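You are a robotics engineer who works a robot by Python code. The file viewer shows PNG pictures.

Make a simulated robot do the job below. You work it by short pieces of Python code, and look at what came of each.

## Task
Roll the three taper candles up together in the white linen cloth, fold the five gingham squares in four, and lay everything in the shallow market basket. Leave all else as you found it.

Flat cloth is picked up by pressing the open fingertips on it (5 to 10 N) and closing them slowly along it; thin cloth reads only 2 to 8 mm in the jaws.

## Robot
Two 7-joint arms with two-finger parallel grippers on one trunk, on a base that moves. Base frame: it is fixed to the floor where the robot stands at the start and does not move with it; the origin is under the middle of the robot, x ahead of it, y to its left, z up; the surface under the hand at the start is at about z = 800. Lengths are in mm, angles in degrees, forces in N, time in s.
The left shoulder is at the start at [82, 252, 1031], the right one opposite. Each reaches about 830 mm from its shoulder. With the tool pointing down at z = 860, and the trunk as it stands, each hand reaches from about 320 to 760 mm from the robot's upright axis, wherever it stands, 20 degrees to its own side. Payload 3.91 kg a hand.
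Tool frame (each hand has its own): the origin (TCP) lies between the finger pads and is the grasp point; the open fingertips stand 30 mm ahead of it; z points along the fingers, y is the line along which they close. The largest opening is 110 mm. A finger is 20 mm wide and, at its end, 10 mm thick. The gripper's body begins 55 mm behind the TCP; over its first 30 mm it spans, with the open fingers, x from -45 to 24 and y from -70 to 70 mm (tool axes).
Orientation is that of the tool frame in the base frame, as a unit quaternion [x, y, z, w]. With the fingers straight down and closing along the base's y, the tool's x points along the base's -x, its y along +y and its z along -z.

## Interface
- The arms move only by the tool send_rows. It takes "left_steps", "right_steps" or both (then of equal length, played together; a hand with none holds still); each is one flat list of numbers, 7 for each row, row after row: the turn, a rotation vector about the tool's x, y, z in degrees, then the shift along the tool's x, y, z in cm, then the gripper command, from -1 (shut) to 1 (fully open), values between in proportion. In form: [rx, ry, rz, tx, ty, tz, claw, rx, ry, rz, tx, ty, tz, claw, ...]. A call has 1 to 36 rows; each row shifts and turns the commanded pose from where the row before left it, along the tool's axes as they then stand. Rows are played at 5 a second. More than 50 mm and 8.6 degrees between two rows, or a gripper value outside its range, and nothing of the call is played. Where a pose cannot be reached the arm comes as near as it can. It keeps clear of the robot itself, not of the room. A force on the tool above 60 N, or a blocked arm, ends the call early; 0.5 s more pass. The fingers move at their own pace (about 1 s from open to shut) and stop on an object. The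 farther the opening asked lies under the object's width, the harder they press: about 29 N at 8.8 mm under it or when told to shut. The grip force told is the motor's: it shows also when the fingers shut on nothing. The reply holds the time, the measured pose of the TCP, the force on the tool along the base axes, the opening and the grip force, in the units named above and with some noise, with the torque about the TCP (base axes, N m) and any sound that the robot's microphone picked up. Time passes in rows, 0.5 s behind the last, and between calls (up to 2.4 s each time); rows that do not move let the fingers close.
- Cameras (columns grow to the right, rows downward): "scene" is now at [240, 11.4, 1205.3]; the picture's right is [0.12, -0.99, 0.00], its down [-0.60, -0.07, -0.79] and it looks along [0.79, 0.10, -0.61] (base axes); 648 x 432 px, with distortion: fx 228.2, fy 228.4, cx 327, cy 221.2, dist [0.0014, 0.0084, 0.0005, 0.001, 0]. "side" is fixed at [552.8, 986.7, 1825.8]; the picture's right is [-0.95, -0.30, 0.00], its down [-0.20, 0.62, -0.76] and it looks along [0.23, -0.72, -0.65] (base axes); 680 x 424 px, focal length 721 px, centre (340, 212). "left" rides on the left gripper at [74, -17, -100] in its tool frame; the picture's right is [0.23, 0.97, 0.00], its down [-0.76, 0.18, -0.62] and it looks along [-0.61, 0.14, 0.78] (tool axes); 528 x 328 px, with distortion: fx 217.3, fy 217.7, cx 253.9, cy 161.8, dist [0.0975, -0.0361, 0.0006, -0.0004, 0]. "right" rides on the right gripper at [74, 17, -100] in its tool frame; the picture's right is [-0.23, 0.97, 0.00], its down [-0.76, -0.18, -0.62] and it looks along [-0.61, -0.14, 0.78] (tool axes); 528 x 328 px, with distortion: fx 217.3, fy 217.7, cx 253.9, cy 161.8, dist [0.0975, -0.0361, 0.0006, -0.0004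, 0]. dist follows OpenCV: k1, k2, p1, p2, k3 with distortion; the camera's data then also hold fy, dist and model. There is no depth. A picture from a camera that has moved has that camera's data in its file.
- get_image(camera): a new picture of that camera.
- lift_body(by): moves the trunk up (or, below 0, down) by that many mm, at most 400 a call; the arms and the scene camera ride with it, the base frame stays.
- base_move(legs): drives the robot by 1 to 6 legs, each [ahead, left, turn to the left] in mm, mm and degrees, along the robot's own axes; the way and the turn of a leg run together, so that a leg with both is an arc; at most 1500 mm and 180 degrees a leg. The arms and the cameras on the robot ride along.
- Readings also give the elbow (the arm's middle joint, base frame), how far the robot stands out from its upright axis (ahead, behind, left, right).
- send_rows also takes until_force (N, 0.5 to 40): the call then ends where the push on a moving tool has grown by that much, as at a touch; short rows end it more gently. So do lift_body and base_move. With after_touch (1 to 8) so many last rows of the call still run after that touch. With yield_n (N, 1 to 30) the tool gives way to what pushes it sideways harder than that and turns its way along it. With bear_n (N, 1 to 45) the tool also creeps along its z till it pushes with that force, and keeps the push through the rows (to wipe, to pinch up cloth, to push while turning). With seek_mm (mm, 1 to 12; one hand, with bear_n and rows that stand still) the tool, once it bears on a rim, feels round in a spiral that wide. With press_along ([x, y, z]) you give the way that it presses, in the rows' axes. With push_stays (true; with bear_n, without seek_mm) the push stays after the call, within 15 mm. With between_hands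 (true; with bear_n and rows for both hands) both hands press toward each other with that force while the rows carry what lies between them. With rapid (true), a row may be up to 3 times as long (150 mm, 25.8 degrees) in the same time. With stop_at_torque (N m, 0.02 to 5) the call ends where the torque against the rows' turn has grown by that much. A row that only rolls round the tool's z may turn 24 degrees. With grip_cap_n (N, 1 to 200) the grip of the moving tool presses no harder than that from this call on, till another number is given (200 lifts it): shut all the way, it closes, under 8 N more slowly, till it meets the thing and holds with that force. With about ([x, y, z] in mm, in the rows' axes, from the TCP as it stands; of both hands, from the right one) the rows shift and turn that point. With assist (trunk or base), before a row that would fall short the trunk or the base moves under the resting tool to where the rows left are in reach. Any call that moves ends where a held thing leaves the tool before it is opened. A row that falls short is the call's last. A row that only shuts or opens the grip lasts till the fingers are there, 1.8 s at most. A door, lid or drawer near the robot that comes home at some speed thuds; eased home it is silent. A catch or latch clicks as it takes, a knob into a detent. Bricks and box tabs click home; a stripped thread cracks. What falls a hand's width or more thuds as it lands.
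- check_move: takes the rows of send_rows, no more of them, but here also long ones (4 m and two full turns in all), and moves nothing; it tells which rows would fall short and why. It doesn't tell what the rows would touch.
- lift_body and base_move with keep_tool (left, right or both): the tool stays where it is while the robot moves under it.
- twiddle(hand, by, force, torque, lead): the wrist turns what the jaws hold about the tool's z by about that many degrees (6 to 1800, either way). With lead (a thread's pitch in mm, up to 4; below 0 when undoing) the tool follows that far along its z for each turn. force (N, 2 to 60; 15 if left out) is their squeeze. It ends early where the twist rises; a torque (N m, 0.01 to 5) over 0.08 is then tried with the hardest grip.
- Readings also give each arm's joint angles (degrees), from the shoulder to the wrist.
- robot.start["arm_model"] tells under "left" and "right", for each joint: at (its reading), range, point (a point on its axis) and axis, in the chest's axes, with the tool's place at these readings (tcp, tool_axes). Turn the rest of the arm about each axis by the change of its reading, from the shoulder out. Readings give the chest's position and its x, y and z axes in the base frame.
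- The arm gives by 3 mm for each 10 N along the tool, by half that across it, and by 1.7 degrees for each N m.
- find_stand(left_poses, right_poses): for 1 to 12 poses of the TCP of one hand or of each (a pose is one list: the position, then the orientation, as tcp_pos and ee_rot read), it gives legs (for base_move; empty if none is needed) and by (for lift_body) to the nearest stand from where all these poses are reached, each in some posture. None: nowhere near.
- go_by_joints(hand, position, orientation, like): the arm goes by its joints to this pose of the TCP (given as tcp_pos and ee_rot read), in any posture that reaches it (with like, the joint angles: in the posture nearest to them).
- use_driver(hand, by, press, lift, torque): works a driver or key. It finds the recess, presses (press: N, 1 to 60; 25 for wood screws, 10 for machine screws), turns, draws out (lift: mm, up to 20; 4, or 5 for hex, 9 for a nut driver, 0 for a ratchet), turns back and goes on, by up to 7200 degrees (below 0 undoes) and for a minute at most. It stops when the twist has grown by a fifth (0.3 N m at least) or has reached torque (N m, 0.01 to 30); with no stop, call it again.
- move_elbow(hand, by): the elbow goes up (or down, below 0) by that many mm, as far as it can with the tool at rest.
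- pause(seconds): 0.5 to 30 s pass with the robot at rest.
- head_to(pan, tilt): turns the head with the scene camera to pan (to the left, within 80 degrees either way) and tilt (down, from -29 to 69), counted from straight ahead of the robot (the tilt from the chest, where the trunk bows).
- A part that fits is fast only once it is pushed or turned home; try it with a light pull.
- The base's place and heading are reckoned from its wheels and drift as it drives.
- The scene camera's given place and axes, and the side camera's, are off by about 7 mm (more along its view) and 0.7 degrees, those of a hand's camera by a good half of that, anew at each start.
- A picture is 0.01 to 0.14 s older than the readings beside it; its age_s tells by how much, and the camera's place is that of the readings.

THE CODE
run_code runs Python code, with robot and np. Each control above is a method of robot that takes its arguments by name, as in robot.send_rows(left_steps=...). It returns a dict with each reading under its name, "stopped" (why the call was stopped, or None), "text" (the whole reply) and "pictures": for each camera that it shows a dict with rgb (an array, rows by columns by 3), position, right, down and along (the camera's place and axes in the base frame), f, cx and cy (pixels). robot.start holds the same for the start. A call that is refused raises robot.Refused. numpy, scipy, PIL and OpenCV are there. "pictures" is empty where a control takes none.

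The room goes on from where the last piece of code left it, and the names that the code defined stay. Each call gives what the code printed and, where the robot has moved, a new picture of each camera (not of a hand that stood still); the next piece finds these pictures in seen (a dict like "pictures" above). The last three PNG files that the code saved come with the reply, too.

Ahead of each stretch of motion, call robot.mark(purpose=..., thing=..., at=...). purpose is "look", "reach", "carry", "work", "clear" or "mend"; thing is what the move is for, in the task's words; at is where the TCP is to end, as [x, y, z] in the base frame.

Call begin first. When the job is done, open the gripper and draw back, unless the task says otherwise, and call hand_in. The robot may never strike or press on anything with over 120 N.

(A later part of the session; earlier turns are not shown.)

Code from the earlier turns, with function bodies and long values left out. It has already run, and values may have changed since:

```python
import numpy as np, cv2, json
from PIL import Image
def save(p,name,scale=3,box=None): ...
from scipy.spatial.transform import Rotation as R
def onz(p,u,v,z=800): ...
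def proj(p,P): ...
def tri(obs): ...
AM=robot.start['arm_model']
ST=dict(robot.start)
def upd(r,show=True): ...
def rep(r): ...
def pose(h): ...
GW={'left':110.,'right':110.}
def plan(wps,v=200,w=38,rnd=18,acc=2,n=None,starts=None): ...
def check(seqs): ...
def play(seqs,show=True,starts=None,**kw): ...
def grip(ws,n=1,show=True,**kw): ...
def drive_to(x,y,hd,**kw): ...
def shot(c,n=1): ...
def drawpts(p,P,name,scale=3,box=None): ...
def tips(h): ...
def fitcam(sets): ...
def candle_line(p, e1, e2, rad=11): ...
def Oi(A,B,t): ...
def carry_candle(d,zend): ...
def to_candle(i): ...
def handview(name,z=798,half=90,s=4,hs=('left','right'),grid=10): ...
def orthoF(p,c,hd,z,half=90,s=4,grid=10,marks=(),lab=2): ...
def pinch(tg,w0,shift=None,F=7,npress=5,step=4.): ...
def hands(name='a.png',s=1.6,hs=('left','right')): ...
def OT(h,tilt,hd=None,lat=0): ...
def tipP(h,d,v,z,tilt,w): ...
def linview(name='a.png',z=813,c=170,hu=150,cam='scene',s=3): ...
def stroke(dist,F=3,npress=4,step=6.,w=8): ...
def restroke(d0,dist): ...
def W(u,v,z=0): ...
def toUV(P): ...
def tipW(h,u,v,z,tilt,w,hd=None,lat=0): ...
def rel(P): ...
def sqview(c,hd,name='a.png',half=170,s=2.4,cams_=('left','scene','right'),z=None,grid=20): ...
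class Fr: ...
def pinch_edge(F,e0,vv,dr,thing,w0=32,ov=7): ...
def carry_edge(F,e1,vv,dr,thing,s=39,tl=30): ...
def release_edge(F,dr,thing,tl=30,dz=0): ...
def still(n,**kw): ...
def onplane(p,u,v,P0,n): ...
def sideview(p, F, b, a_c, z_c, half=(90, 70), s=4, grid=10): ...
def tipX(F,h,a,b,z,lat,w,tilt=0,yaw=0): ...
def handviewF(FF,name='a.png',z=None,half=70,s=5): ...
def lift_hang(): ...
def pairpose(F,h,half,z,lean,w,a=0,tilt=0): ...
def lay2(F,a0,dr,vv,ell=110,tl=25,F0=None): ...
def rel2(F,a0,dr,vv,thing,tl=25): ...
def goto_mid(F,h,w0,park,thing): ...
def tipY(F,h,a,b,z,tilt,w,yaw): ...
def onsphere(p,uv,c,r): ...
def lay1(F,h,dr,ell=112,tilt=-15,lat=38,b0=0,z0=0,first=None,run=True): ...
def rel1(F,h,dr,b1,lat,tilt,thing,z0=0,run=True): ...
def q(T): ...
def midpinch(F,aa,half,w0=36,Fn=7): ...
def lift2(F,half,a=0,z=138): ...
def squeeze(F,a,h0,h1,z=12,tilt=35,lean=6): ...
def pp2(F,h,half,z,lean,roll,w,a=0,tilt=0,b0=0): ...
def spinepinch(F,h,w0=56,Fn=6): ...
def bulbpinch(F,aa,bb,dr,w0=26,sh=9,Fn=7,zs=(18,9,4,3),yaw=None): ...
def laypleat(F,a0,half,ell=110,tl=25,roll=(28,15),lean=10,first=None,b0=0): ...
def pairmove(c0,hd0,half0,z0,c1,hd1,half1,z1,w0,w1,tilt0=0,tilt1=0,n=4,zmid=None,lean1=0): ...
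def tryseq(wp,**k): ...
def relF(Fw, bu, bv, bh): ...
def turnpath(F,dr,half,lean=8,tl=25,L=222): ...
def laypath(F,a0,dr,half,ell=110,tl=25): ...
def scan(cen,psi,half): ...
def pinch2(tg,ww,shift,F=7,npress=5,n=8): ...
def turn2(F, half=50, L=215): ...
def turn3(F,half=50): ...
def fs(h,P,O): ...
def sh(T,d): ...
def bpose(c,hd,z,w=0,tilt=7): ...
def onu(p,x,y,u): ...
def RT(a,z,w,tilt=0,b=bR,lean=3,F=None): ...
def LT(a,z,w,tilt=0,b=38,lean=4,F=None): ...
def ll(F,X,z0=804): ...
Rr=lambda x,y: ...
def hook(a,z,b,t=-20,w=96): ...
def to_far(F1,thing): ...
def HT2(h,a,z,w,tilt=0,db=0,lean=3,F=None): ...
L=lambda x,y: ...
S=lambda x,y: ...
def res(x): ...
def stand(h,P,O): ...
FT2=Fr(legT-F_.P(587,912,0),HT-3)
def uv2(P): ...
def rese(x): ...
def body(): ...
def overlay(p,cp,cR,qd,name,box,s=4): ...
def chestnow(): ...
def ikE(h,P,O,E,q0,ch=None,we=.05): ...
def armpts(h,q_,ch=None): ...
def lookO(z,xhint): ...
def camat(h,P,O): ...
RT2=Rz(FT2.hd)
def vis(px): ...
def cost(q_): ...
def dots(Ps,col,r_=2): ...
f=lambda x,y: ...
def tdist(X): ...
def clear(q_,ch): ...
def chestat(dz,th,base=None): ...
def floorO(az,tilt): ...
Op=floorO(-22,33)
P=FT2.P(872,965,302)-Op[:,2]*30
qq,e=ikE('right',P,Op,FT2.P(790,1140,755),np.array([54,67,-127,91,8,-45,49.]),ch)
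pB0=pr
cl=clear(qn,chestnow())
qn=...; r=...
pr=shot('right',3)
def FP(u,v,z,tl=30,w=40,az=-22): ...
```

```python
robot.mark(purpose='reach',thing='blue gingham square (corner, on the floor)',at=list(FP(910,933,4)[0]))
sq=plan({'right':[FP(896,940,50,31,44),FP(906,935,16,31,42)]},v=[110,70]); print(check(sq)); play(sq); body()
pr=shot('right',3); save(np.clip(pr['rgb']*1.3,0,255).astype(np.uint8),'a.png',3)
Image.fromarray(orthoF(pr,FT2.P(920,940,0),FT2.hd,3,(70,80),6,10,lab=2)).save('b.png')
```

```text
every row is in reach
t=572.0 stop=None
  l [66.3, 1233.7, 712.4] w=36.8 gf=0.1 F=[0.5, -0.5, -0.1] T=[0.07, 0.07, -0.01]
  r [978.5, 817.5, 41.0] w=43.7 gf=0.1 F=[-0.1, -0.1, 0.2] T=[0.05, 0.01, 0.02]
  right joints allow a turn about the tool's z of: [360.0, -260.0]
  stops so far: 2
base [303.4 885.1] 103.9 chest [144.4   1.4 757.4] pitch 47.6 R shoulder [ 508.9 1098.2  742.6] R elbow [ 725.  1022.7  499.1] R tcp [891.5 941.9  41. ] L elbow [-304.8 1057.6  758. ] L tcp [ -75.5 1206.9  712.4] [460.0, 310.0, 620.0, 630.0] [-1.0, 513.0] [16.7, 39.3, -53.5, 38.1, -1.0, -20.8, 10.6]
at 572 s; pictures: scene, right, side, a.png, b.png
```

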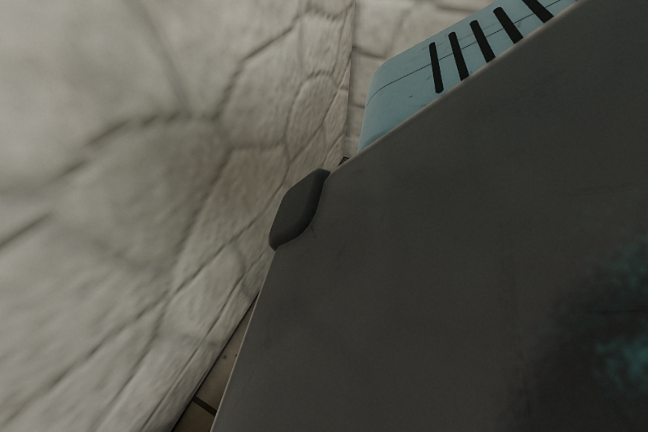

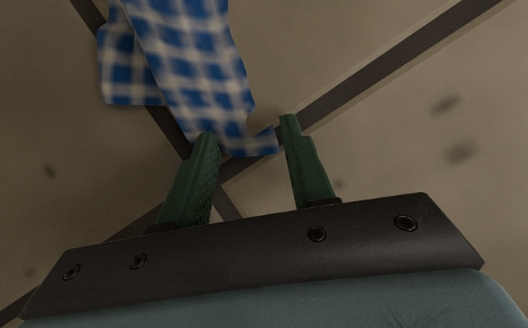

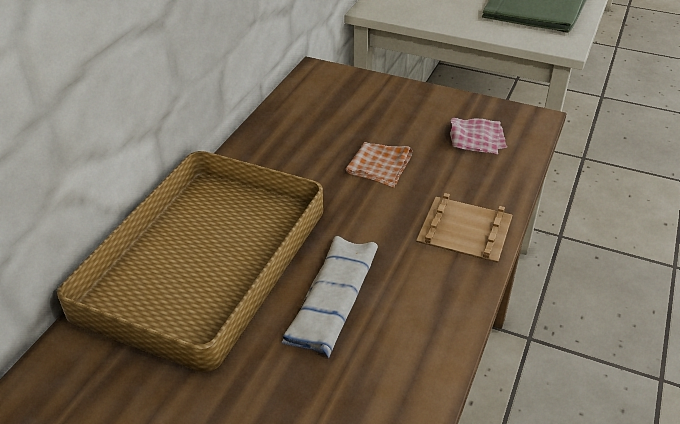

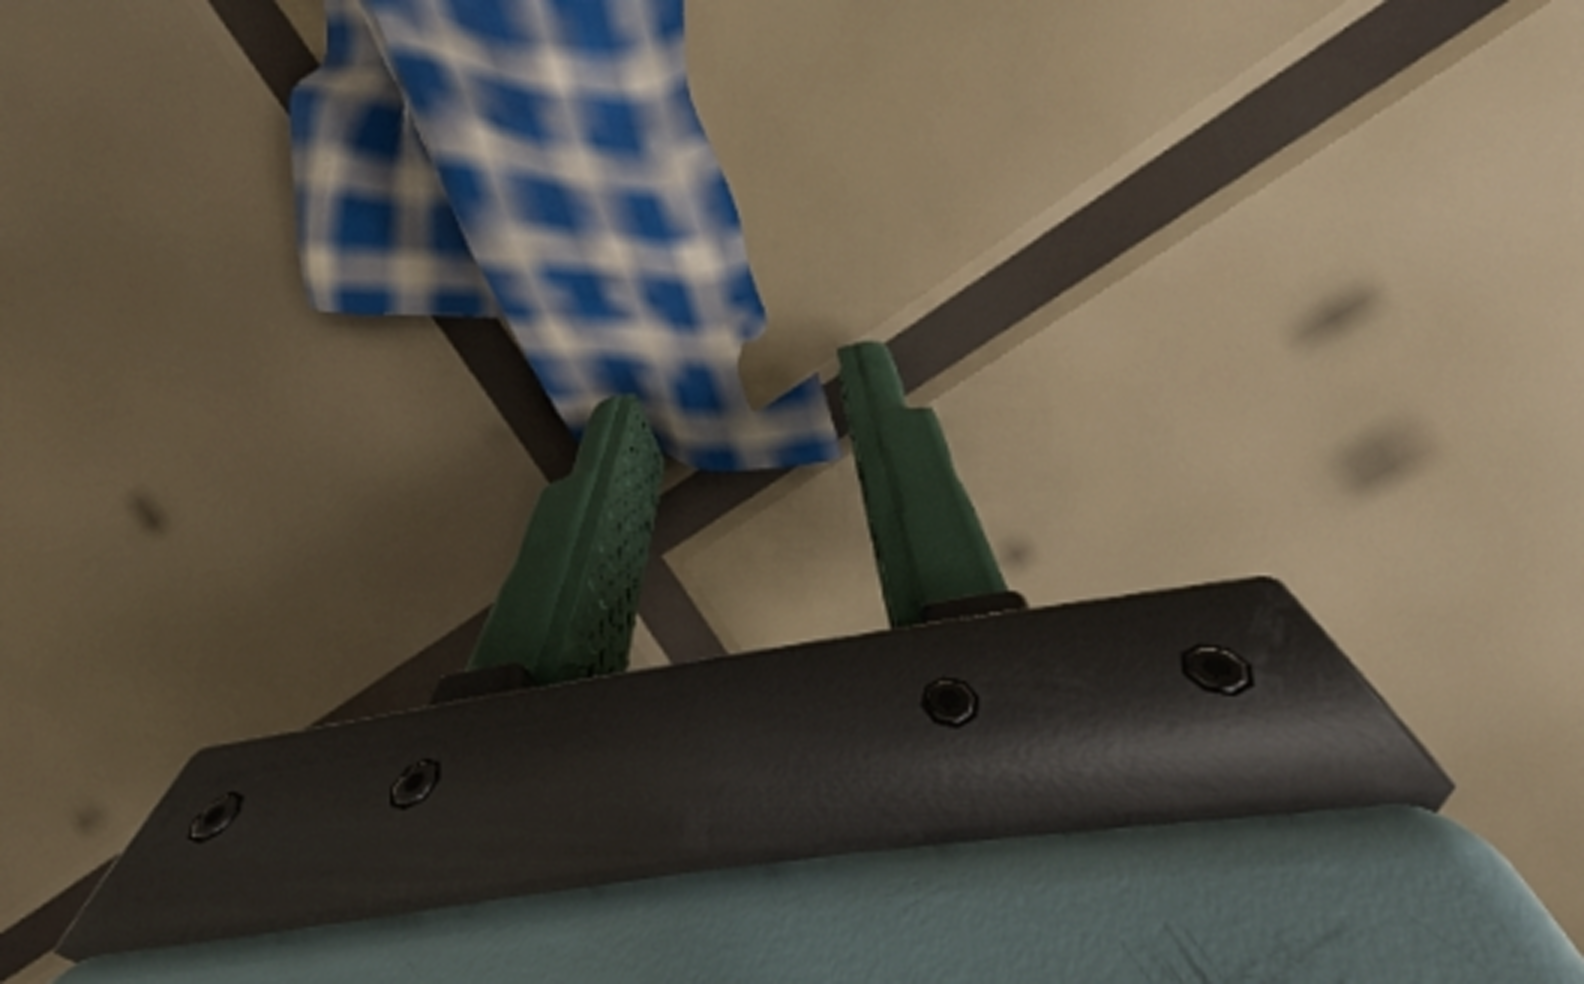

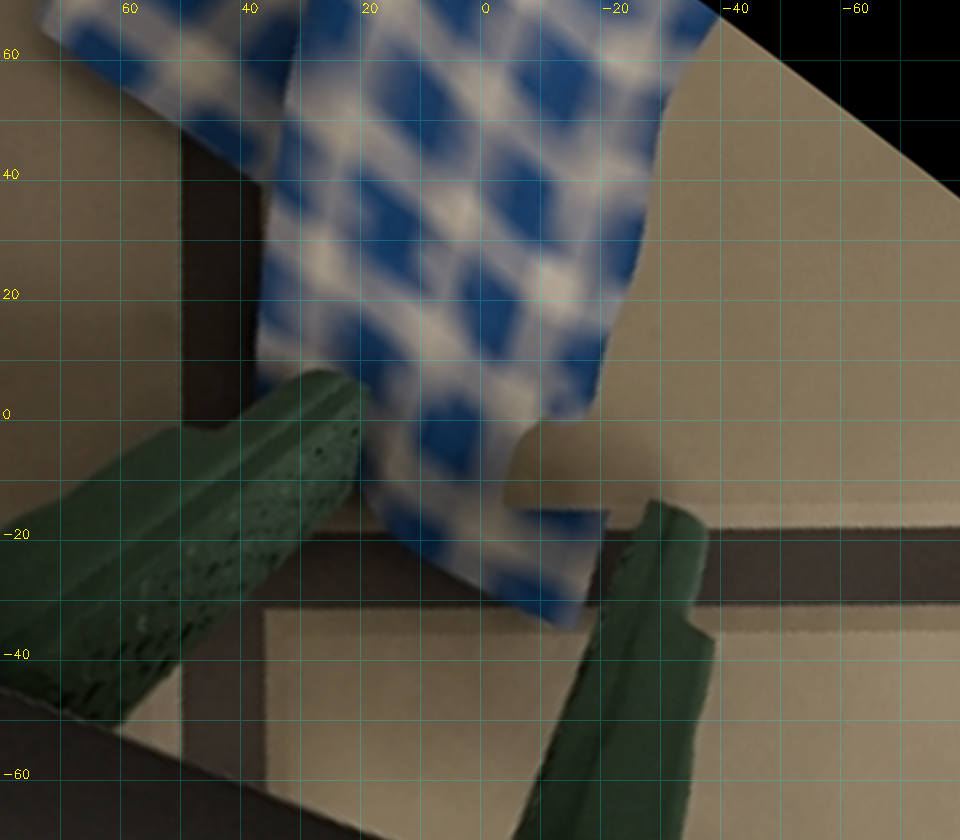

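```python
p=shot('right',1)
save(p,'r.png',2)
```

```text
at 572 s; pictures: r.png
```

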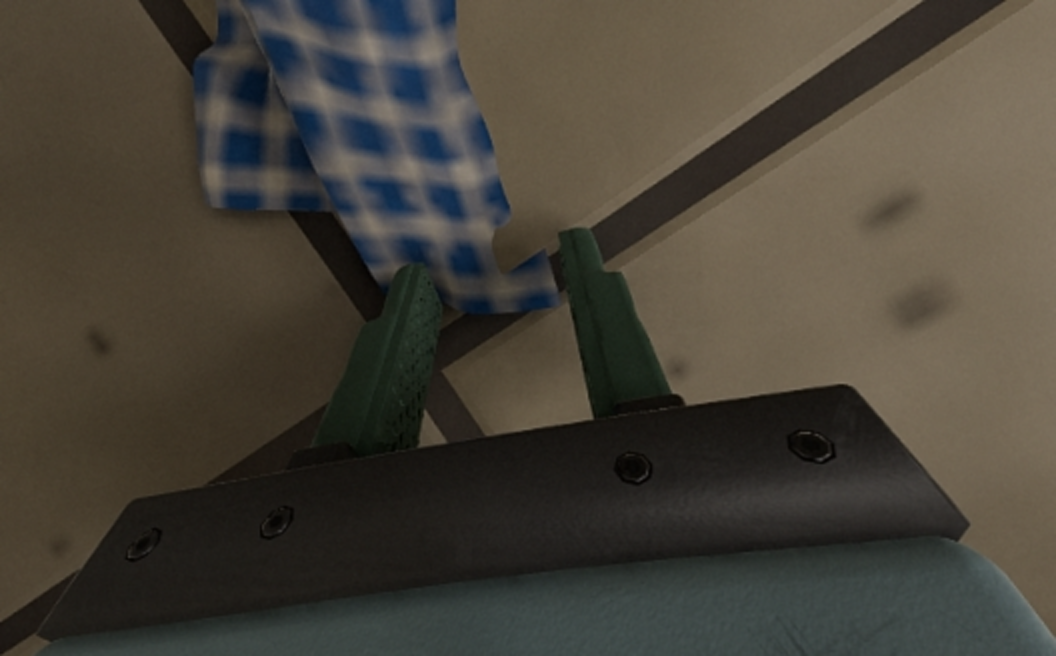

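```python
body()
print(clear(ST['right_joint angles'],chestnow()))
P,O=pose('right'); print(ll(FT2,P+O[:,2]*30,0), FT2.eu@O[:,2],FT2.ev@O[:,2],O[2,2], O[2,1])
GW['right']=ST['right_gripper_width']
for tg in [(915,942,4),(920,944,2),(912,940,2),(918,945,-2)]:
    T=FP(*tg,31,42)
    print(tg,check({'right':[T]*1}))
s=shot('scene',2); save(s,'s.png',2)
```

```text
base [303.4 885.1] 103.9 chest [144.4   1.4 757.4] pitch 47.6 R shoulder [ 508.9 1098.2  742.6] R elbow [ 725.  1022.7  499.1] R tcp [891.5 941.9  41. ] L elbow [-304.8 1057.6  758. ] L tcp [ -75.5 1206.9  712.4] [460.0, 310.0, 620.0, 630.0] [-1.0, 513.0] [16.7, 39.3, -53.5, 38.1, -1.0, -20.8, 10.6]
{'cap': 53, 'upper': 86, 'fore': 205, 'link': -28}
[905.9 936.2  15.3] 0.4808538027899612 -0.19103242243465124 -0.8557372458419596 -0.0018682428715733335
(915, 942, 4) every row is in reach
(920, 944, 2) every row is in reach
(912, 940, 2) every row is in reach
(918, 945, -2) every row is in reach
at 572 s; pictures: scene, side, s.png
```

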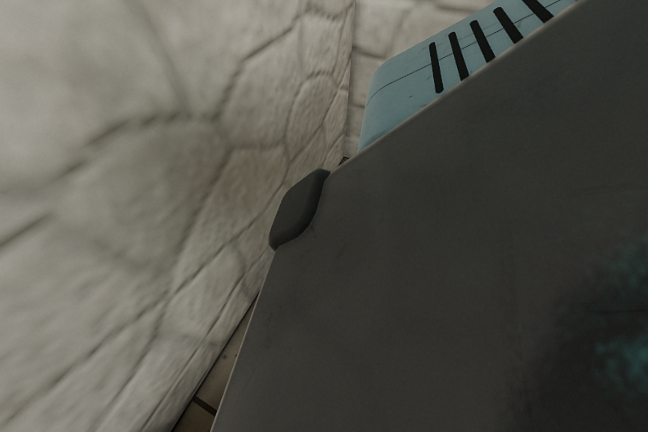

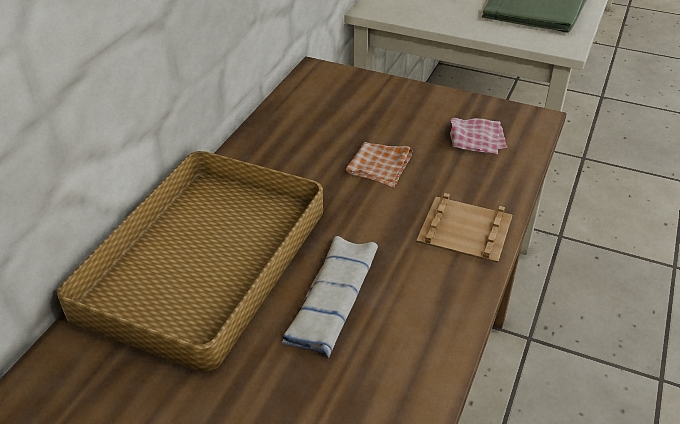

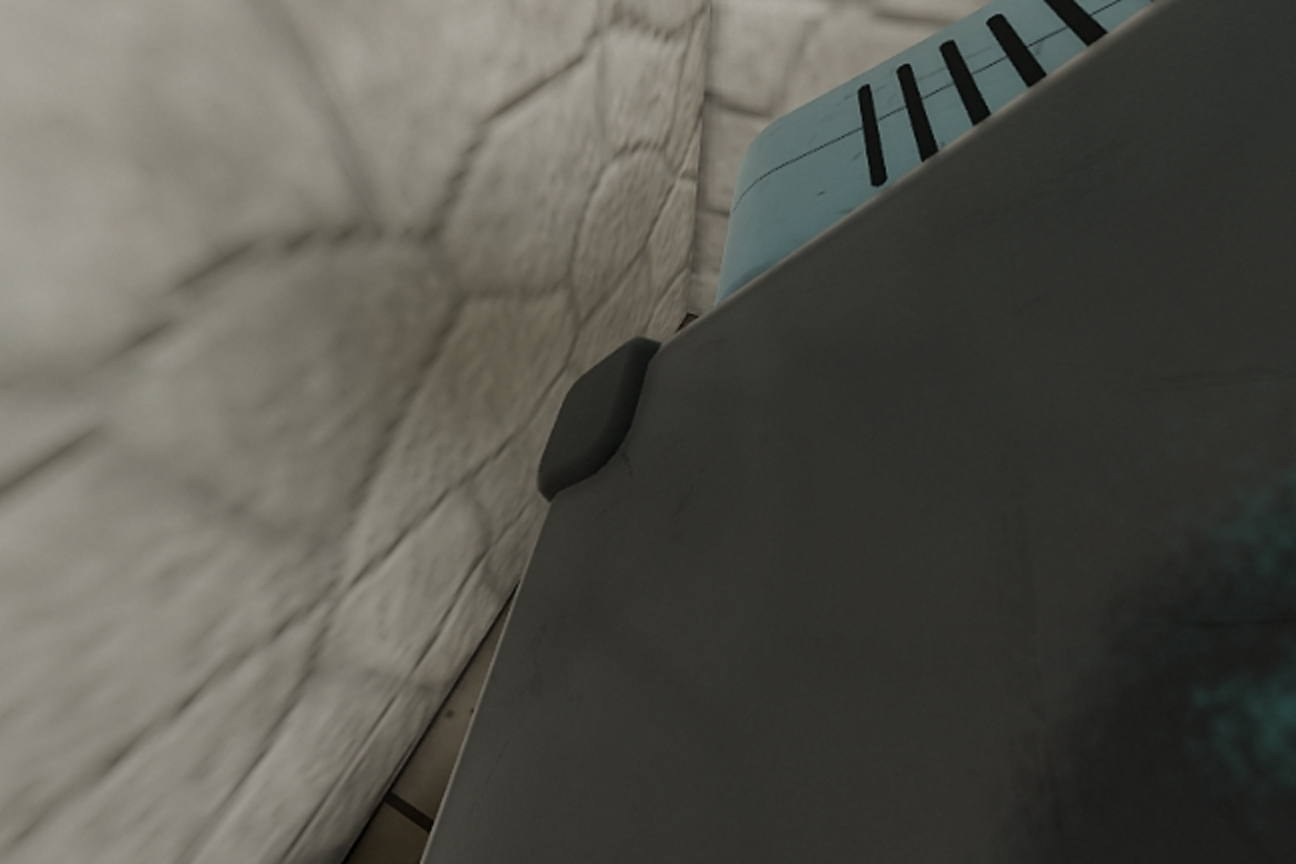

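```python
p=shot('right',3)
im=cv2.resize(p['rgb'],None,fx=3,fy=3,interpolation=cv2.INTER_CUBIC)
T=FP(922,946,5,31,44)
for sy in(-1,1):
    pts=[T[0]+T[1]@np.array([x,sy*y,30]) for x,y in[(-10,22),(10,22),(10,32),(-10,32)]]
    px=np.array([proj(p,X) for X in pts]).reshape(-1,2)
    cv2.polylines(im,[((px+.5)*3).astype(np.int32)],True,(255,255,0),1)
    print([ll(FT2,X,0) for X in pts])
Image.fromarray(im[100:700,300:1200]).save('r.png')
```

```text
[array([ 9.223e+02,  9.696e+02, -2.000e-01]), array([938.2, 963.2,  10.2]), array([941.9, 972.5,  10.2]), array([ 9.260e+02,  9.789e+02, -2.000e-01])]
[array([ 9.058e+02,  9.288e+02, -2.000e-01]), array([921.7, 922.4,  10.2]), array([918. , 913.1,  10.2]), array([ 9.021e+02,  9.195e+02, -2.000e-01])]
at 572 s; pictures: r.png
```

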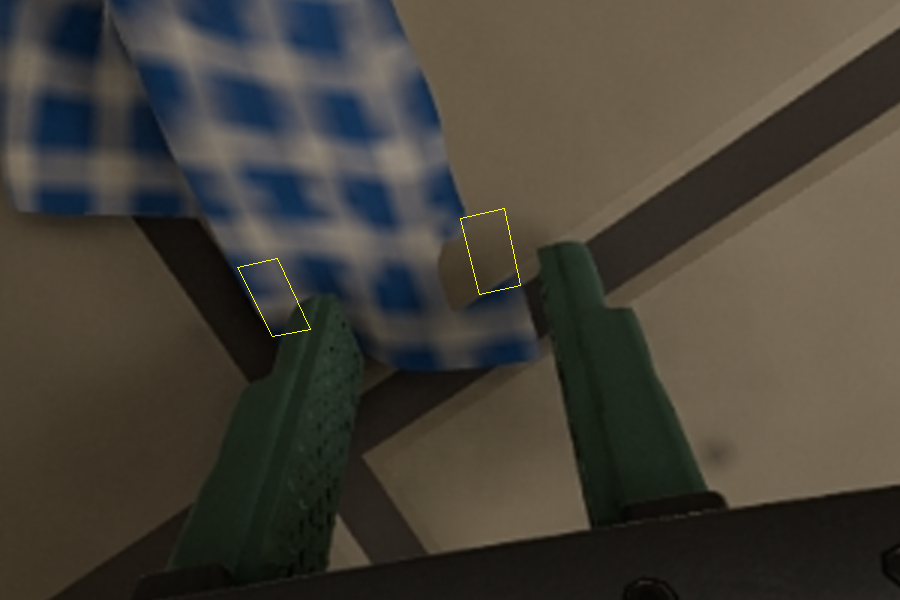

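```python
T=FP(921,946,9,31,46)
robot.mark(purpose='mend',thing='blue gingham square on the floor',at=T[0].round().tolist())
sq=plan({'right':[T]},v=60)
r=play(sq)
body()
pa=(T[1].T@np.array([0,0,-1.])).round(3).tolist()
n=11; seq=[(T[0],T[1],46)]*6+[(T[0],T[1],46*(1-(i+1)/n)) for i in range(n)]+[(T[0],T[1],0)]*2
r=play({'right':seq},starts={'right':T[:2]},bear_n=7,press_along=pa,grip_cap_n=200)
P,O=pose('right'); print(ll(FT2,P+O[:,2]*30,0))
save(shot('right',2),'r.png',2)
```

```text
t=573.2 stop=None
  l [66.3, 1233.7, 712.4] w=36.8 gf=0.1 F=[0.4, -0.8, 0.0] T=[0.11, 0.06, -0.01]
  r [994.9, 824.1, 34.8] w=46.7 gf=0.0 F=[0.1, -0.1, 0.0] T=[0.05, 0.01, 0.01]
  right joints allow a turn about the tool's z of: [360.0, -260.0]
  stops so far: 2
base [303.4 885.1] 103.9 chest [144.4   1.5 757.4] pitch 47.6 R shoulder [ 508.8 1098.1  742.6] R elbow [ 710.  1032.6  483.9] R tcp [906.6 951.1  34.8] L elbow [-304.8 1057.6  758. ] L tcp [ -75.5 1206.9  712.4] [460.0, 310.0, 620.0, 640.0] [-1.0, 513.0] [20.7, 36.9, -55.8, 28.2, 2.9, -14.0, 6.9]
t=579.7 stop=None
  l [66.2, 1233.7, 712.3] w=36.8 gf=0.1 F=[0.5, -0.8, 0.2] T=[0.11, 0.07, -0.01]
  r [996.2, 825.1, 33.0] w=2.1 gf=29.0 F=[-0.6, 1.1, 5.0] T=[-0.02, -0.05, 0.0]
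  left_mean force: [0.31, -0.9, 0.01]
  right_mean force: [-1.56, 0.07, 7.0]
  right joints allow a turn about the tool's z of: [360.0, -260.0]
  stops so far: 2
[922.1 946.5   7.3]
at 580 s; pictures: scene, right, side, r.png
```

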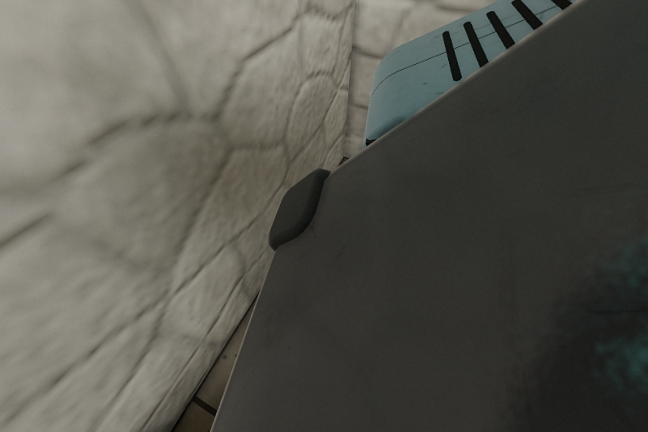

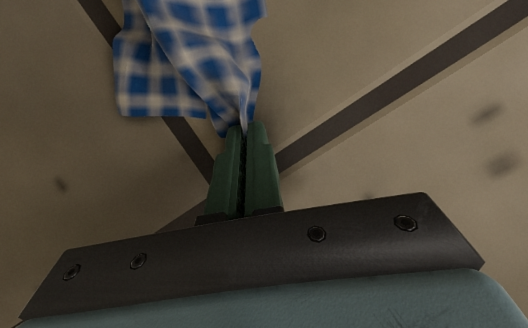

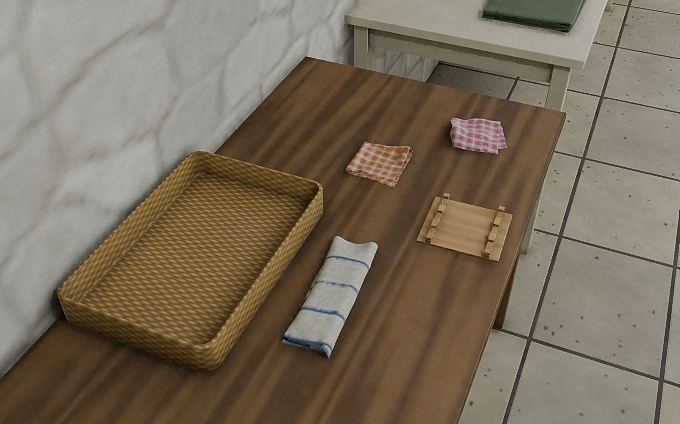

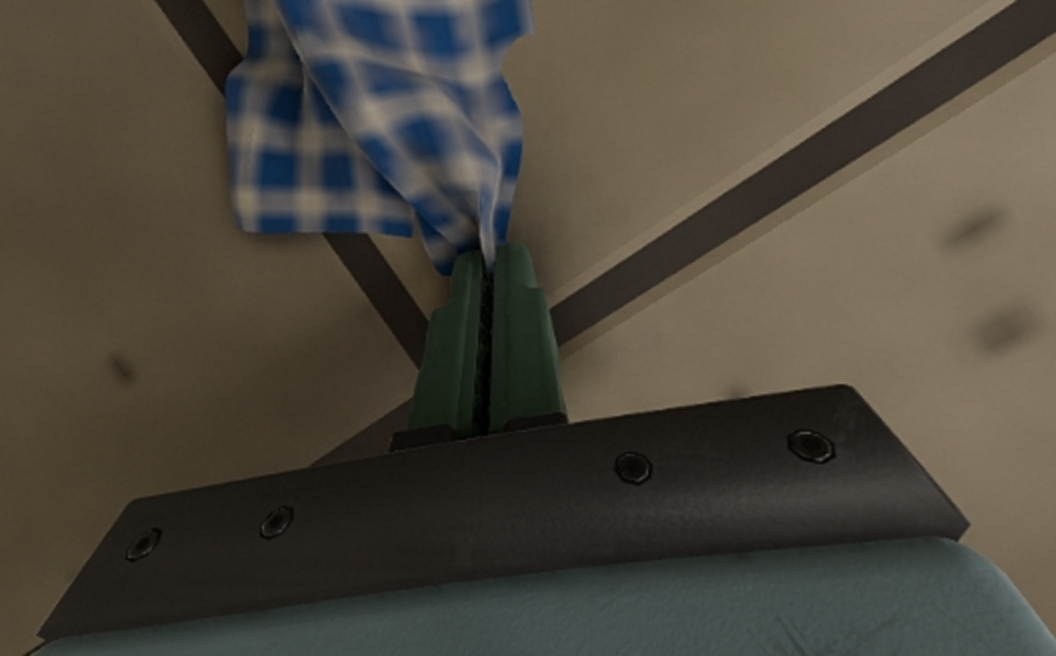

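```python
print(AM['right']['range'])
qn=np.array(ST['right_joint angles'],float)
base=np.array([*ST['robot x, y, heading'][:2],0.])
for hand,az,tl in [((880,1200,300),0,35),((850,1250,300),10,35),((900,1250,330),10,40),((800,1250,280),20,30)]:
    print(hand,az,tl)
    for Eoff in [(200,-60,-230),(200,40,-230)]:
        qv=qn.copy(); out=[]
        for dz in (-285,-240,-200,-160,-120,-60,0):
            ch=chestat(dz,103.9,base); T=FP(hand[0],hand[1],hand[2]+dz+285,tl,0,az)
            sh_=ch[0]+ch[1]@np.array([20,-252,0])
            E=sh_+RT2@np.array(Eoff)
            qv,e=ikE('right',T[0],T[1],E,qv,ch)
            c=clear(qv,ch); out.append((dz,round(e),c['cap'],c['upper'],c['fore'],c['link'],int(armpts('right',qv,ch)[1][1])))
        print('  ',Eoff,out)
```

```text
[[-66.0, 170.0], [-23.0, 147.0], [-147.0, 147.0], [2.0, 144.0], [-164.0, 164.0], [-115.0, 115.0], [-172.0, 172.0]]
(880, 1200, 300) 0 35
   (200, -60, -230) [(-285, 1, 71, 37, 28, 79, 1046), (-240, 1, 59, 29, 20, 79, 1046), (-200, 1, 20, 29, 20, 80, 1045), (-160, 1, 3, 41, 32, 80, 1045), (-120, 1, 30, 64, 52, 81, 1045), (-60, 1, 86, 110, 84, 82, 1045), (0, 1, 144, 163, 116, 82, 1046)]
   (200, 40, -230) [(-285, 0, 72, 39, 30, 78, 1049), (-240, 0, 58, 31, 22, 79, 1048), (-200, 0, 19, 31, 22, 80, 1048), (-160, 0, 3, 43, 34, 80, 1047), (-120, 0, 30, 66, 54, 81, 1047), (-60, 0, 86, 111, 85, 81, 1047), (0, 0, 144, 163, 117, 82, 1047)]
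(850, 1250, 300) 10 35
   (200, -60, -230) [(-285, 1, 69, 70, 68, 79, 1087), (-240, 1, 60, 60, 61, 80, 1087), (-200, 1, 21, 56, 61, 80, 1087), (-160, 0, 4, 64, 69, 81, 1087), (-120, 0, 29, 83, 86, 81, 1087), (-60, 0, 86, 124, 116, 82, 1087), (0, 0, 143, 174, 147, 83, 1088)]
   (200, 40, -230) [(-285, 0, 70, 70, 70, 79, 1089), (-240, 0, 60, 60, 63, 80, 1088), (-200, 0, 21, 56, 63, 80, 1088), (-160, 0, 4, 64, 70, 81, 1088), (-120, 0, 29, 83, 87, 81, 1088), (-60, 0, 86, 125, 117, 82, 1089), (0, 0, 143, 174, 147, 83, 1089)]
(900, 1250, 330) 10 40
   (200, -60, -230) [(-285, 1, 0, 44, 86, 113, 938), (-240, 3, 22, 9, 51, 116, 932), (-200, 5, 57, -19, 19, 118, 928), (-160, 7, 82, -46, -13, 120, 924), (-120, 9, 72, -66, -44, 122, 920), (-60, 13, 75, -66, -75, 125, 913), (0, 17, 112, -31, -45, 129, 908)]
   (200, 40, -230) [(-285, 1, 30, 24, 15, 95, 995), (-240, 1, 73, -7, -16, 94, 1003), (-200, 1, 50, -8, -17, 93, 1009), (-160, 0, 21, 3, -6, 92, 1014), (-120, 0, 16, 31, 22, 92, 1018), (-60, 0, 71, 86, 70, 92, 1024), (0, 0, 133, 146, 116, 91, 1029)]
(800, 1250, 280) 20 30
   (200, -60, -230) [(-285, 0, 88, 77, 105, 72, 1125), (-240, 0, 44, 67, 97, 73, 1123), (-200, 0, 5, 63, 96, 73, 1122), (-160, 0, 3, 70, 100, 74, 1120), (-120, 0, 38, 87, 112, 75, 1118), (-60, 0, 92, 127, 131, 76, 1116), (0, 0, 147, 176, 151, 77, 1114)]
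   (200, 40, -230) [(-285, 0, 88, 77, 106, 72, 1126), (-240, 0, 44, 67, 98, 72, 1124), (-200, 0, 5, 63, 97, 73, 1123), (-160, 0, 3, 70, 101, 74, 1121), (-120, 0, 38, 88, 112, 75, 1120), (-60, 0, 92, 127, 131, 76, 1117), (0, 0, 147, 176, 152, 77, 1115)]
at 580 s; pictures: none, as the robot has not moved
```

```python
for hand,az,tl in [((960,1150,130),0,40),((1000,1180,200),5,45),((1050,1200,270),10,55),((940,1200,150),10,40)]:
    print(hand,az,tl)
    for Eoff in [(200,-60,-250),(180,60,-280)]:
        qv=qn.copy(); out=[]
        for dz in (-285,-240,-200,-160,-120,-60,0):
            ch=chestat(dz,103.9,base); T=FP(hand[0],hand[1],hand[2]+dz+285,tl,0,az)
            sh_=ch[0]+ch[1]@np.array([20,-252,0])
            E=sh_+RT2@np.array(Eoff)
            qv,e=ikE('right',T[0],T[1],E,qv,ch,we=.1)
            if dz==-285: q_first=qv.round()
            c=clear(qv,ch); out.append((dz,round(e),c['cap'],c['upper'],c['fore'],c['link'],int(armpts('right',qv,ch)[1][1])))
        print('  ',Eoff,q_first,out)
```

```text
(960, 1150, 130) 0 40
   (200, -60, -250) [  7.  28.  21.  76.  -5. -48. -73.] [(-285, 1, 38, 62, 182, -38, 952), (-240, 1, 32, 34, 139, -37, 949), (-200, 1, 54, 11, 101, -36, 946), (-160, 1, 89, -12, 62, -35, 943), (-120, 1, 127, -33, 24, -34, 941), (-60, 1, 156, -59, -33, -33, 936), (0, 0, 185, -66, -75, -31, 932)]
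   (180, 60, -280) [  84.   64. -144.   76.   14.  -41.   27.] [(-285, 2, 8, 103, 248, 30, 1222), (-240, 2, 10, 86, 221, 31, 1217), (-200, 2, 24, 79, 201, 32, 1212), (-160, 2, 38, 77, 186, 33, 1207), (-120, 2, 53, 86, 174, 34, 1202), (-60, 2, 168, -47, 15, -24, 940), (0, 2, 193, -66, -63, -27, 929)]
(1000, 1180, 200) 5 45
   (200, -60, -250) [  8.  22.  39.  84.  -6. -50. -95.] [(-285, 1, 37, 62, 194, -38, 939), (-240, 1, 31, 32, 149, -37, 936), (-200, 1, 53, 8, 109, -36, 933), (-160, 1, 89, -16, 70, -36, 931), (-120, 1, 127, -39, 30, -35, 928), (-60, 1, 156, -66, -29, -33, 924), (0, 1, 184, -66, -75, -32, 920)]
   (180, 60, -280) [  52.    1.   92.   84.  -10.  -41. -169.] [(-285, 2, 39, 100, 315, 2, 1102), (-240, 2, 33, 73, 273, 3, 1101), (-200, 2, 29, 58, 236, 4, 1100), (-160, 2, 28, 47, 189, 1, 1074), (-120, 2, 65, 34, 141, -2, 1049), (-60, 2, 134, 6, 67, -7, 1013), (0, 2, 203, -26, -7, -11, 982)]
(1050, 1200, 270) 10 55
   (200, -60, -250) [  12.   19.   51.   87.  -12.  -45. -108.] [(-285, 1, 37, 64, 208, -35, 944), (-240, 1, 28, 35, 162, -34, 940), (-200, 1, 48, 11, 121, -34, 936), (-160, 1, 84, -13, 80, -34, 933), (-120, 1, 123, -34, 39, -33, 929), (-60, 1, 159, -66, -22, -32, 924), (0, 1, 187, -66, -75, -31, 919)]
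   (180, 60, -280) [ 100.   86. -144.   87.    5.  -54.    4.] [(-285, 3, 29, 88, 160, 47, 1175), (-240, 3, 0, 76, 145, 48, 1169), (-200, 3, 9, 71, 137, 49, 1164), (-160, 3, 31, 75, 133, 50, 1158), (-120, 1, 60, 41, 149, 1, 1070), (-60, 1, 125, 25, 83, -2, 1044), (0, 1, 191, 3, 18, -4, 1018)]
(940, 1200, 150) 10 40
   (200, -60, -250) [  7.  28.  22.  83.  -6. -49. -82.] [(-285, 1, 38, 62, 183, -38, 951), (-240, 1, 32, 34, 139, -37, 948), (-200, 1, 54, 11, 101, -36, 946), (-160, 1, 89, -11, 63, -35, 944), (-120, 1, 126, -33, 25, -34, 941), (-60, 0, 157, -58, -32, -32, 938), (0, 0, 186, -66, -75, -30, 934)]
   (180, 60, -280) [  51.   -4.   87.   83.   -8.  -39. -169.] [(-285, 2, 40, 99, 313, 1, 1089), (-240, 2, 27, 53, 232, -15, 998), (-200, 2, 32, 24, 165, -24, 958), (-160, 2, 74, -2, 109, -27, 945), (-120, 2, 116, -26, 60, -28, 939), (-60, 2, 165, -55, -7, -28, 935), (0, 2, 191, -66, -70, -27, 932)]
at 580 s; pictures: none, as the robot has not moved
```

```python
for hand,az,tl in [((1030,1250,140),15,42),((1000,1260,115),15,40),((1060,1230,160),12,45)]:
    print(hand,az,tl)
    for Eoff in [(200,-100,-250),(150,40,-290),(190,130,-240)]:
        qv=qn.copy(); out=[]
        for dz in (-285,-240,-200,-160,-120,-60,0):
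            ch=chestat(dz,103.9,base); T=FP(hand[0],hand[1],hand[2]+dz+285,tl,0,az)
            sh_=ch[0]+ch[1]@np.array([20,-252,0])
            E=sh_+RT2@np.array(Eoff)
            qv,e=ikE('right',T[0],T[1],E,qv,ch,we=.1)
            if dz==-285: q_first=qv.round()
            c=clear(qv,ch); out.append((dz,round(e),c['cap'],c['upper'],c['fore'],c['link'],int(armpts('right',qv,ch)[1][1])))
        print('  ',Eoff,q_first,out)
```

```text
(1030, 1250, 140) 15 42
   (200, -100, -250) [  22.   32.   30.   58.   -2.  -33. -103.] [(-285, 1, 43, 77, 218, -23, 1024), (-240, 1, 27, 52, 174, -22, 1022), (-200, 1, 30, 38, 136, -21, 1020), (-160, 1, 62, 26, 98, -20, 1018), (-120, 1, 100, 15, 61, -19, 1016), (-60, 1, 157, 2, 11, -17, 1013), (0, 1, 214, -7, -16, -15, 1010)]
   (150, 40, -290) [  47.   15.   78.   57.   -6.  -31. -163.] [(-285, 1, 42, 97, 299, -2, 1101), (-240, 1, 34, 69, 253, -2, 1093), (-200, 1, 27, 54, 212, -2, 1085), (-160, 1, 32, 46, 172, -2, 1077), (-120, 1, 68, 41, 132, -3, 1069), (-60, 0, 128, 33, 76, -3, 1058), (0, 0, 189, 25, 31, -2, 1048)]
   (190, 130, -240) [  84.   63. -144.   57.    6.  -29.   21.] [(-285, 2, 8, 104, 253, 30, 1224), (-240, 2, 10, 87, 226, 31, 1220), (-200, 2, 24, 80, 205, 32, 1215), (-160, 2, 39, 77, 190, 32, 1210), (-120, 2, 52, 86, 179, 33, 1204), (-60, 2, 83, 115, 170, 34, 1196), (0, 2, 134, 150, 166, 35, 1186)]
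(1000, 1260, 115) 15 40
   (200, -100, -250) [ 24.  32.  23.  57.  -3. -34. -97.] [(-285, 1, 44, 79, 225, -21, 1034), (-240, 1, 27, 54, 182, -20, 1032), (-200, 1, 27, 41, 144, -19, 1030), (-160, 1, 58, 30, 106, -18, 1029), (-120, 1, 95, 21, 71, -17, 1027), (-60, 1, 153, 11, 23, -15, 1025), (0, 2, 209, 6, -3, -12, 1022)]
   (150, 40, -290) [  44.   14.   68.   56.   -9.  -31. -150.] [(-285, 1, 43, 95, 295, -4, 1088), (-240, 1, 34, 67, 248, -4, 1080), (-200, 1, 25, 52, 207, -4, 1073), (-160, 1, 35, 44, 167, -4, 1067), (-120, 1, 72, 38, 127, -4, 1060), (-60, 1, 132, 29, 71, -4, 1052), (0, 0, 192, 23, 27, -3, 1044)]
   (190, 130, -240) [  84.   59. -144.   56.   10.  -28.   19.] [(-285, 1, 8, 106, 268, 30, 1232), (-240, 1, 11, 89, 240, 31, 1227), (-200, 1, 25, 81, 218, 32, 1222), (-160, 1, 38, 78, 200, 32, 1217), (-120, 1, 52, 85, 187, 33, 1211), (-60, 1, 83, 113, 177, 33, 1203), (0, 1, 134, 146, 171, 34, 1193)]
(1060, 1230, 160) 12 45
   (200, -100, -250) [  21.   31.   36.   57.   -4.  -33. -103.] [(-285, 1, 43, 76, 214, -25, 1019), (-240, 1, 27, 51, 170, -24, 1016), (-200, 1, 32, 36, 131, -23, 1014), (-160, 1, 65, 23, 92, -22, 1011), (-120, 1, 103, 11, 54, -21, 1009), (-60, 1, 160, -5, 3, -19, 1005), (0, 1, 211, -15, -24, -17, 1002)]
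   (150, 40, -290) [  49.   17.   85.   57.   -7.  -29. -168.] [(-285, 1, 41, 98, 300, 0, 1111), (-240, 1, 34, 70, 254, 0, 1102), (-200, 1, 28, 56, 214, -1, 1094), (-160, 0, 30, 48, 175, -1, 1086), (-120, 0, 64, 44, 136, -1, 1078), (-60, 0, 125, 36, 81, -1, 1065), (0, 0, 186, 29, 36, -1, 1053)]
   (190, 130, -240) [  83.   65. -144.   56.    7.  -29.   22.] [(-285, 2, 9, 102, 242, 29, 1216), (-240, 2, 13, 85, 215, 30, 1211), (-200, 2, 26, 78, 195, 30, 1206), (-160, 2, 38, 76, 180, 31, 1202), (-120, 2, 52, 85, 170, 32, 1196), (-60, 2, 83, 115, 163, 33, 1188), (0, 2, 134, 150, 158, 34, 1178)]
at 580 s; pictures: none, as the robot has not moved
```

```python
T1=FP(925,960,50,33,0,-20); T2=FP(975,1110,100,38,0,-3)
robot.mark(purpose='mend',thing='blue gingham square, out from the floor',at=FP(1010,1250,130,41,0,14)[0].round().tolist())
sq=plan({'right':[T1,T2]},v=[90,150])
print(check(sq))
r=play(sq); body(); print(clear(ST['right_joint angles'],chestnow()))
```

```text
every row is in reach
t=582.2 stop=None
  l [66.4, 1233.7, 712.4] w=36.8 gf=0.0 F=[0.4, -0.8, 0.3] T=[0.1, 0.07, -0.01]
  r [1068.6, 973.7, 123.4] w=2.1 gf=29.0 F=[-0.3, -0.2, -0.1] T=[0.06, -0.03, 0.0]
  right joints allow a turn about the tool's z of: [360.0, -210.0]
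  stops so far: 2
base [303.4 885.1] 103.9 chest [144.4   1.4 757.4] pitch 47.6 R shoulder [ 508.9 1098.2  742.6] R elbow [ 800.5 1100.1  580. ] R tcp [ 955.4 1110.5  123.4] L elbow [-304.9 1057.9  758.1] L tcp [ -75.4 1206.9  712.4] [460.0, 310.0, 620.0, 720.0] [-1.0, 514.0] [19.5, 62.5, -55.5, 64.2, 5.6, -36.1, -5.5]
{'cap': 55, 'upper': 93, 'fore': 167, 'link': -25}
at 582 s; pictures: scene, right, side
```

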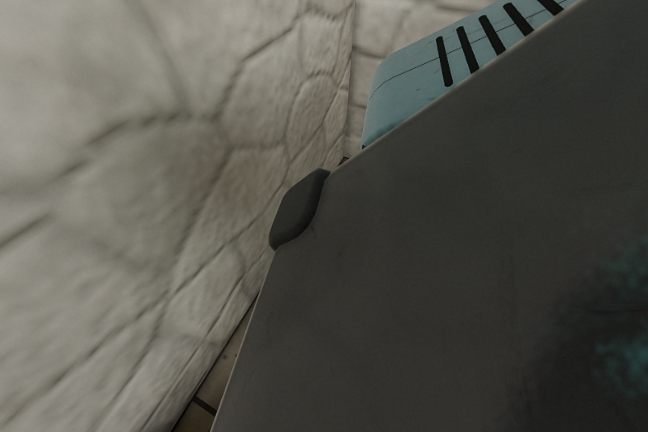

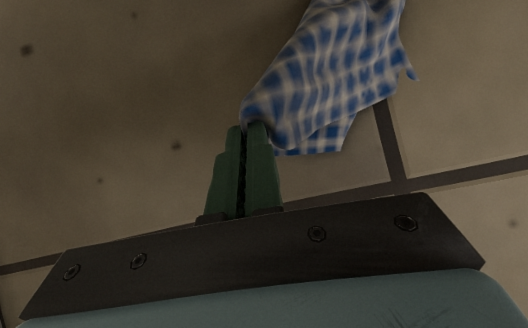

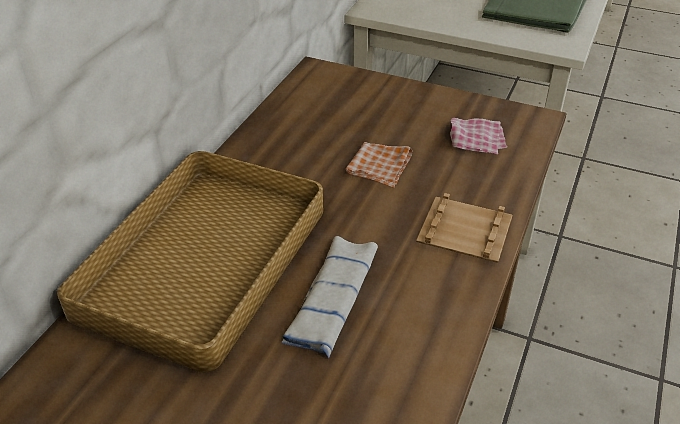

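```python
T3=FP(1020,1235,135,42,0,12)
sq=plan({'right':[T3]},v=150)
print(check(sq))
r=play(sq); body(); qn=np.array(ST['right_joint angles'],float); print(clear(qn,chestnow()))
# predict the lift with the elbow keeping its swivel
qv=qn.copy()
for dz in (-285,-240,-200,-160,-120,-60,0):
    ch=chestat(dz,103.9,base); T=FP(1020,1235,135+dz+285,42,0,12)
    qv,e=ikE('right',T[0],T[1],np.zeros(3),qv,ch,we=0)
    print(dz,round(e),clear(qv,ch),armpts('right',qv,ch)[1])
```

```text
every row is in reach
t=584.1 stop=None
  l [66.3, 1233.7, 712.4] w=36.8 gf=0.2 F=[0.4, -0.8, 0.1] T=[0.1, 0.06, -0.01]
  r [1131.8, 1085.6, 157.7] w=2.1 gf=29.0 F=[-0.4, 0.2, 0.0] T=[0.04, -0.01, -0.04]
  right joints allow a turn about the tool's z of: [360.0, -200.0]
  stops so far: 2
base [303.4 885.1] 103.9 chest [144.4   1.5 757.4] pitch 47.6 R shoulder [ 508.8 1098.1  742.6] R elbow [ 803.9 1136.   591. ] R tcp [ 999.9 1231.1  157.7] L elbow [-304.9 1057.9  758.1] L tcp [ -75.5 1206.9  712.4] [460.0, 310.0, 620.0, 790.0] [-1.0, 514.0] [28.8, 66.7, -55.7, 59.4, 3.4, -33.2, -19.5]
{'cap': 60, 'upper': 99, 'fore': 182, 'link': -16}
-285 0 {'cap': 45, 'upper': 85, 'fore': 176, 'link': -14} [810.0, 1126.0, 589.0]
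-240 0 {'cap': 27, 'upper': 67, 'fore': 144, 'link': -12} [810.0, 1122.0, 633.0]
-200 0 {'cap': 20, 'upper': 60, 'fore': 118, 'link': -11} [811.0, 1118.0, 672.0]
-160 0 {'cap': 41, 'upper': 59, 'fore': 98, 'link': -9} [811.0, 1114.0, 711.0]
-120 0 {'cap': 76, 'upper': 65, 'fore': 85, 'link': -8} [811.0, 1110.0, 750.0]
-60 0 {'cap': 132, 'upper': 78, 'fore': 77, 'link': -5} [811.0, 1103.0, 808.0]
0 0 {'cap': 189, 'upper': 92, 'fore': 83, 'link': -2} [811.0, 1096.0, 865.0]
at 584 s; pictures: scene, right, side
```

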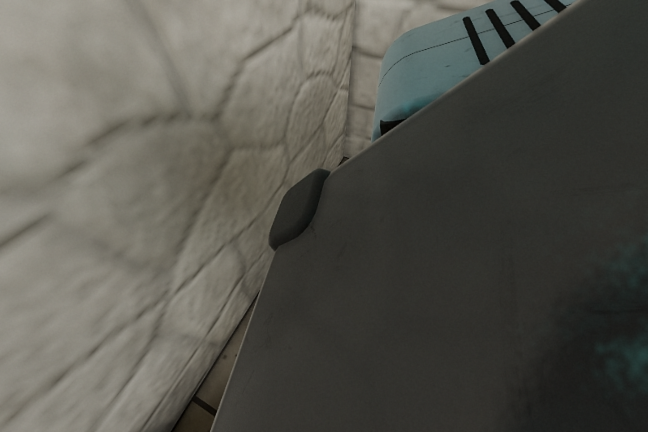

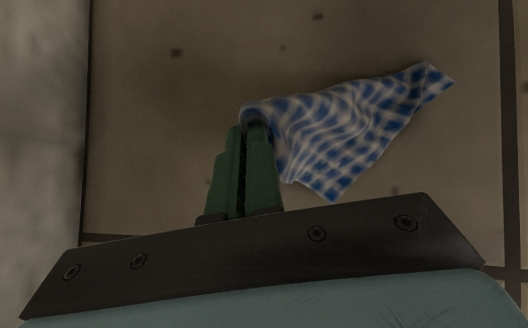

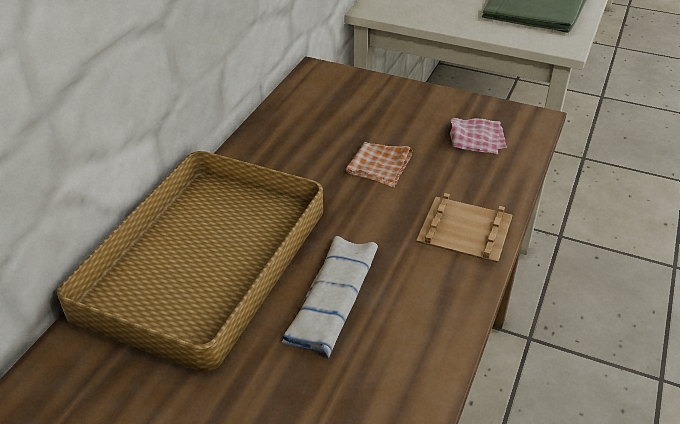

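```python
robot.mark(purpose='mend',thing='blue gingham square, up from the floor',at=(pose('right')[0]+[0,0,290]).round().tolist())
r=upd(robot.lift_body(by=150)); body(); qn=np.array(ST['right_joint angles'],float); print(clear(qn,chestnow()))
```

```text
t=586.6 stop=None
  l [65.8, 1234.2, 861.5] w=36.8 gf=0.0 F=[0.4, -1.3, 0.5] T=[0.17, 0.07, -0.02]
  r [1131.9, 1085.3, 305.9] w=2.1 gf=29.2 F=[-0.5, -0.2, -0.3] T=[0.08, -0.04, 0.0]
  stops so far: 2
base [303.4 885.2] 103.9 chest [104.2   1.7 899.4] pitch 42.0 R shoulder [ 517.9 1060.5  886. ] R elbow [ 810.1 1096.4  729. ] R tcp [1000.1 1230.8  305.9] L elbow [-291.  1035.6  908. ] L tcp [ -76.1 1207.3  861.5] [460.0, 320.0, 610.0, 790.0] [-151.0, 364.0] [21.8, 65.1, -44.2, 60.1, 8.6, -35.6, -33.6]
{'cap': 72, 'upper': 60, 'fore': 76, 'link': -16}
at 587 s; pictures: scene, right, left, side
```

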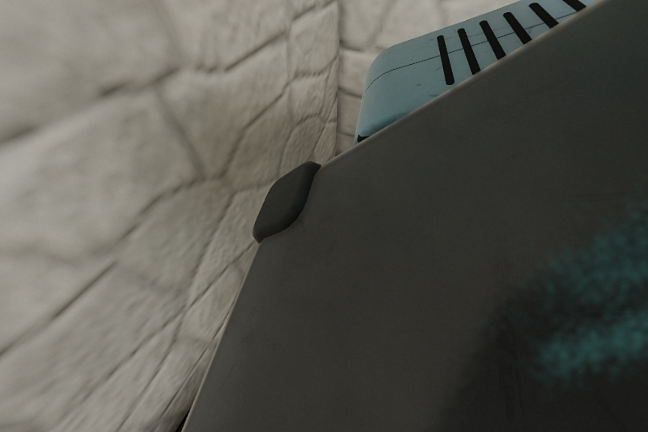

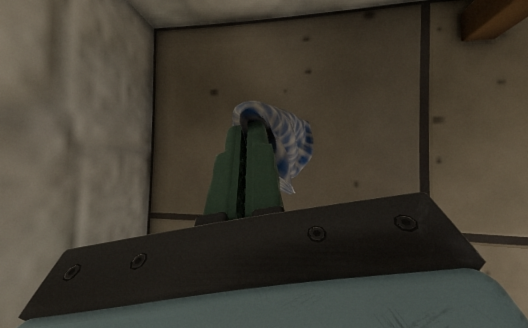

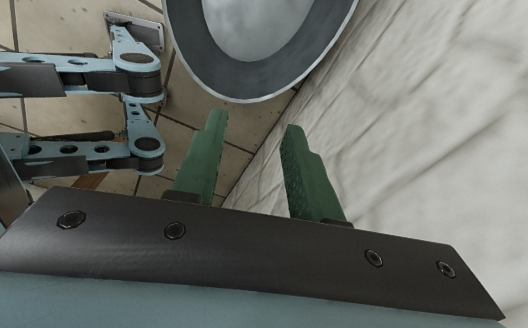

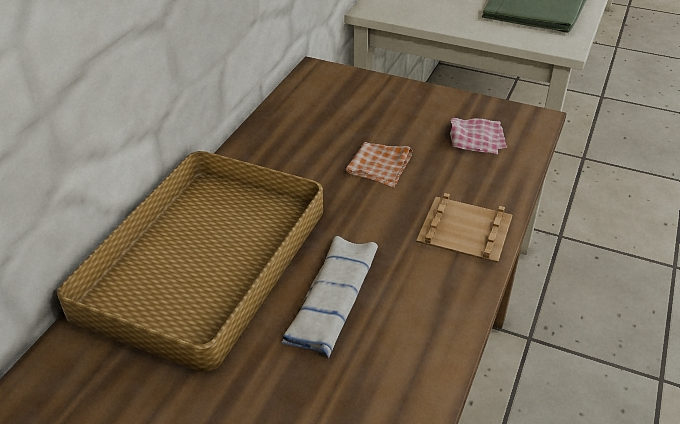

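```python
robot.mark(purpose='mend',thing='blue gingham square, up from the floor',at=(pose('right')[0]+[0,0,300]).round().tolist())
r=upd(robot.lift_body(by=300)); body(); qn=np.array(ST['right_joint angles'],float); print(clear(qn,chestnow()))
r=upd(robot.head_to(pan=-25,tilt=45),False)
```

```text
t=591.2 stop=None
  l [66.1, 1234.0, 1161.3] w=36.8 gf=0.0 F=[0.3, -0.8, 0.2] T=[0.1, 0.05, -0.01]
  r [1132.0, 1084.9, 606.4] w=2.1 gf=28.7 F=[-0.2, 0.0, -0.5] T=[0.06, -0.03, -0.02]
  stops so far: 2
base [303.4 885.1] 103.9 chest [  31.1    1.8 1199.8] pitch 20.6 R shoulder [ 534.5  993.2 1192.8] R elbow [ 805.8 1055.1 1008. ] R tcp [1000.2 1230.4  606.4] L elbow [-262.3 1001.5 1212. ] L tcp [ -75.8 1207.2 1161.3] [460.0, 280.0, 600.0, 790.0] [-451.0, 64.0] [12.5, 60.2, -44.0, 53.0, 15.4, -38.1, -49.3]
{'cap': 356, 'upper': 165, 'fore': 118, 'link': -4}
at 593 s; pictures: scene, right, left, side
```

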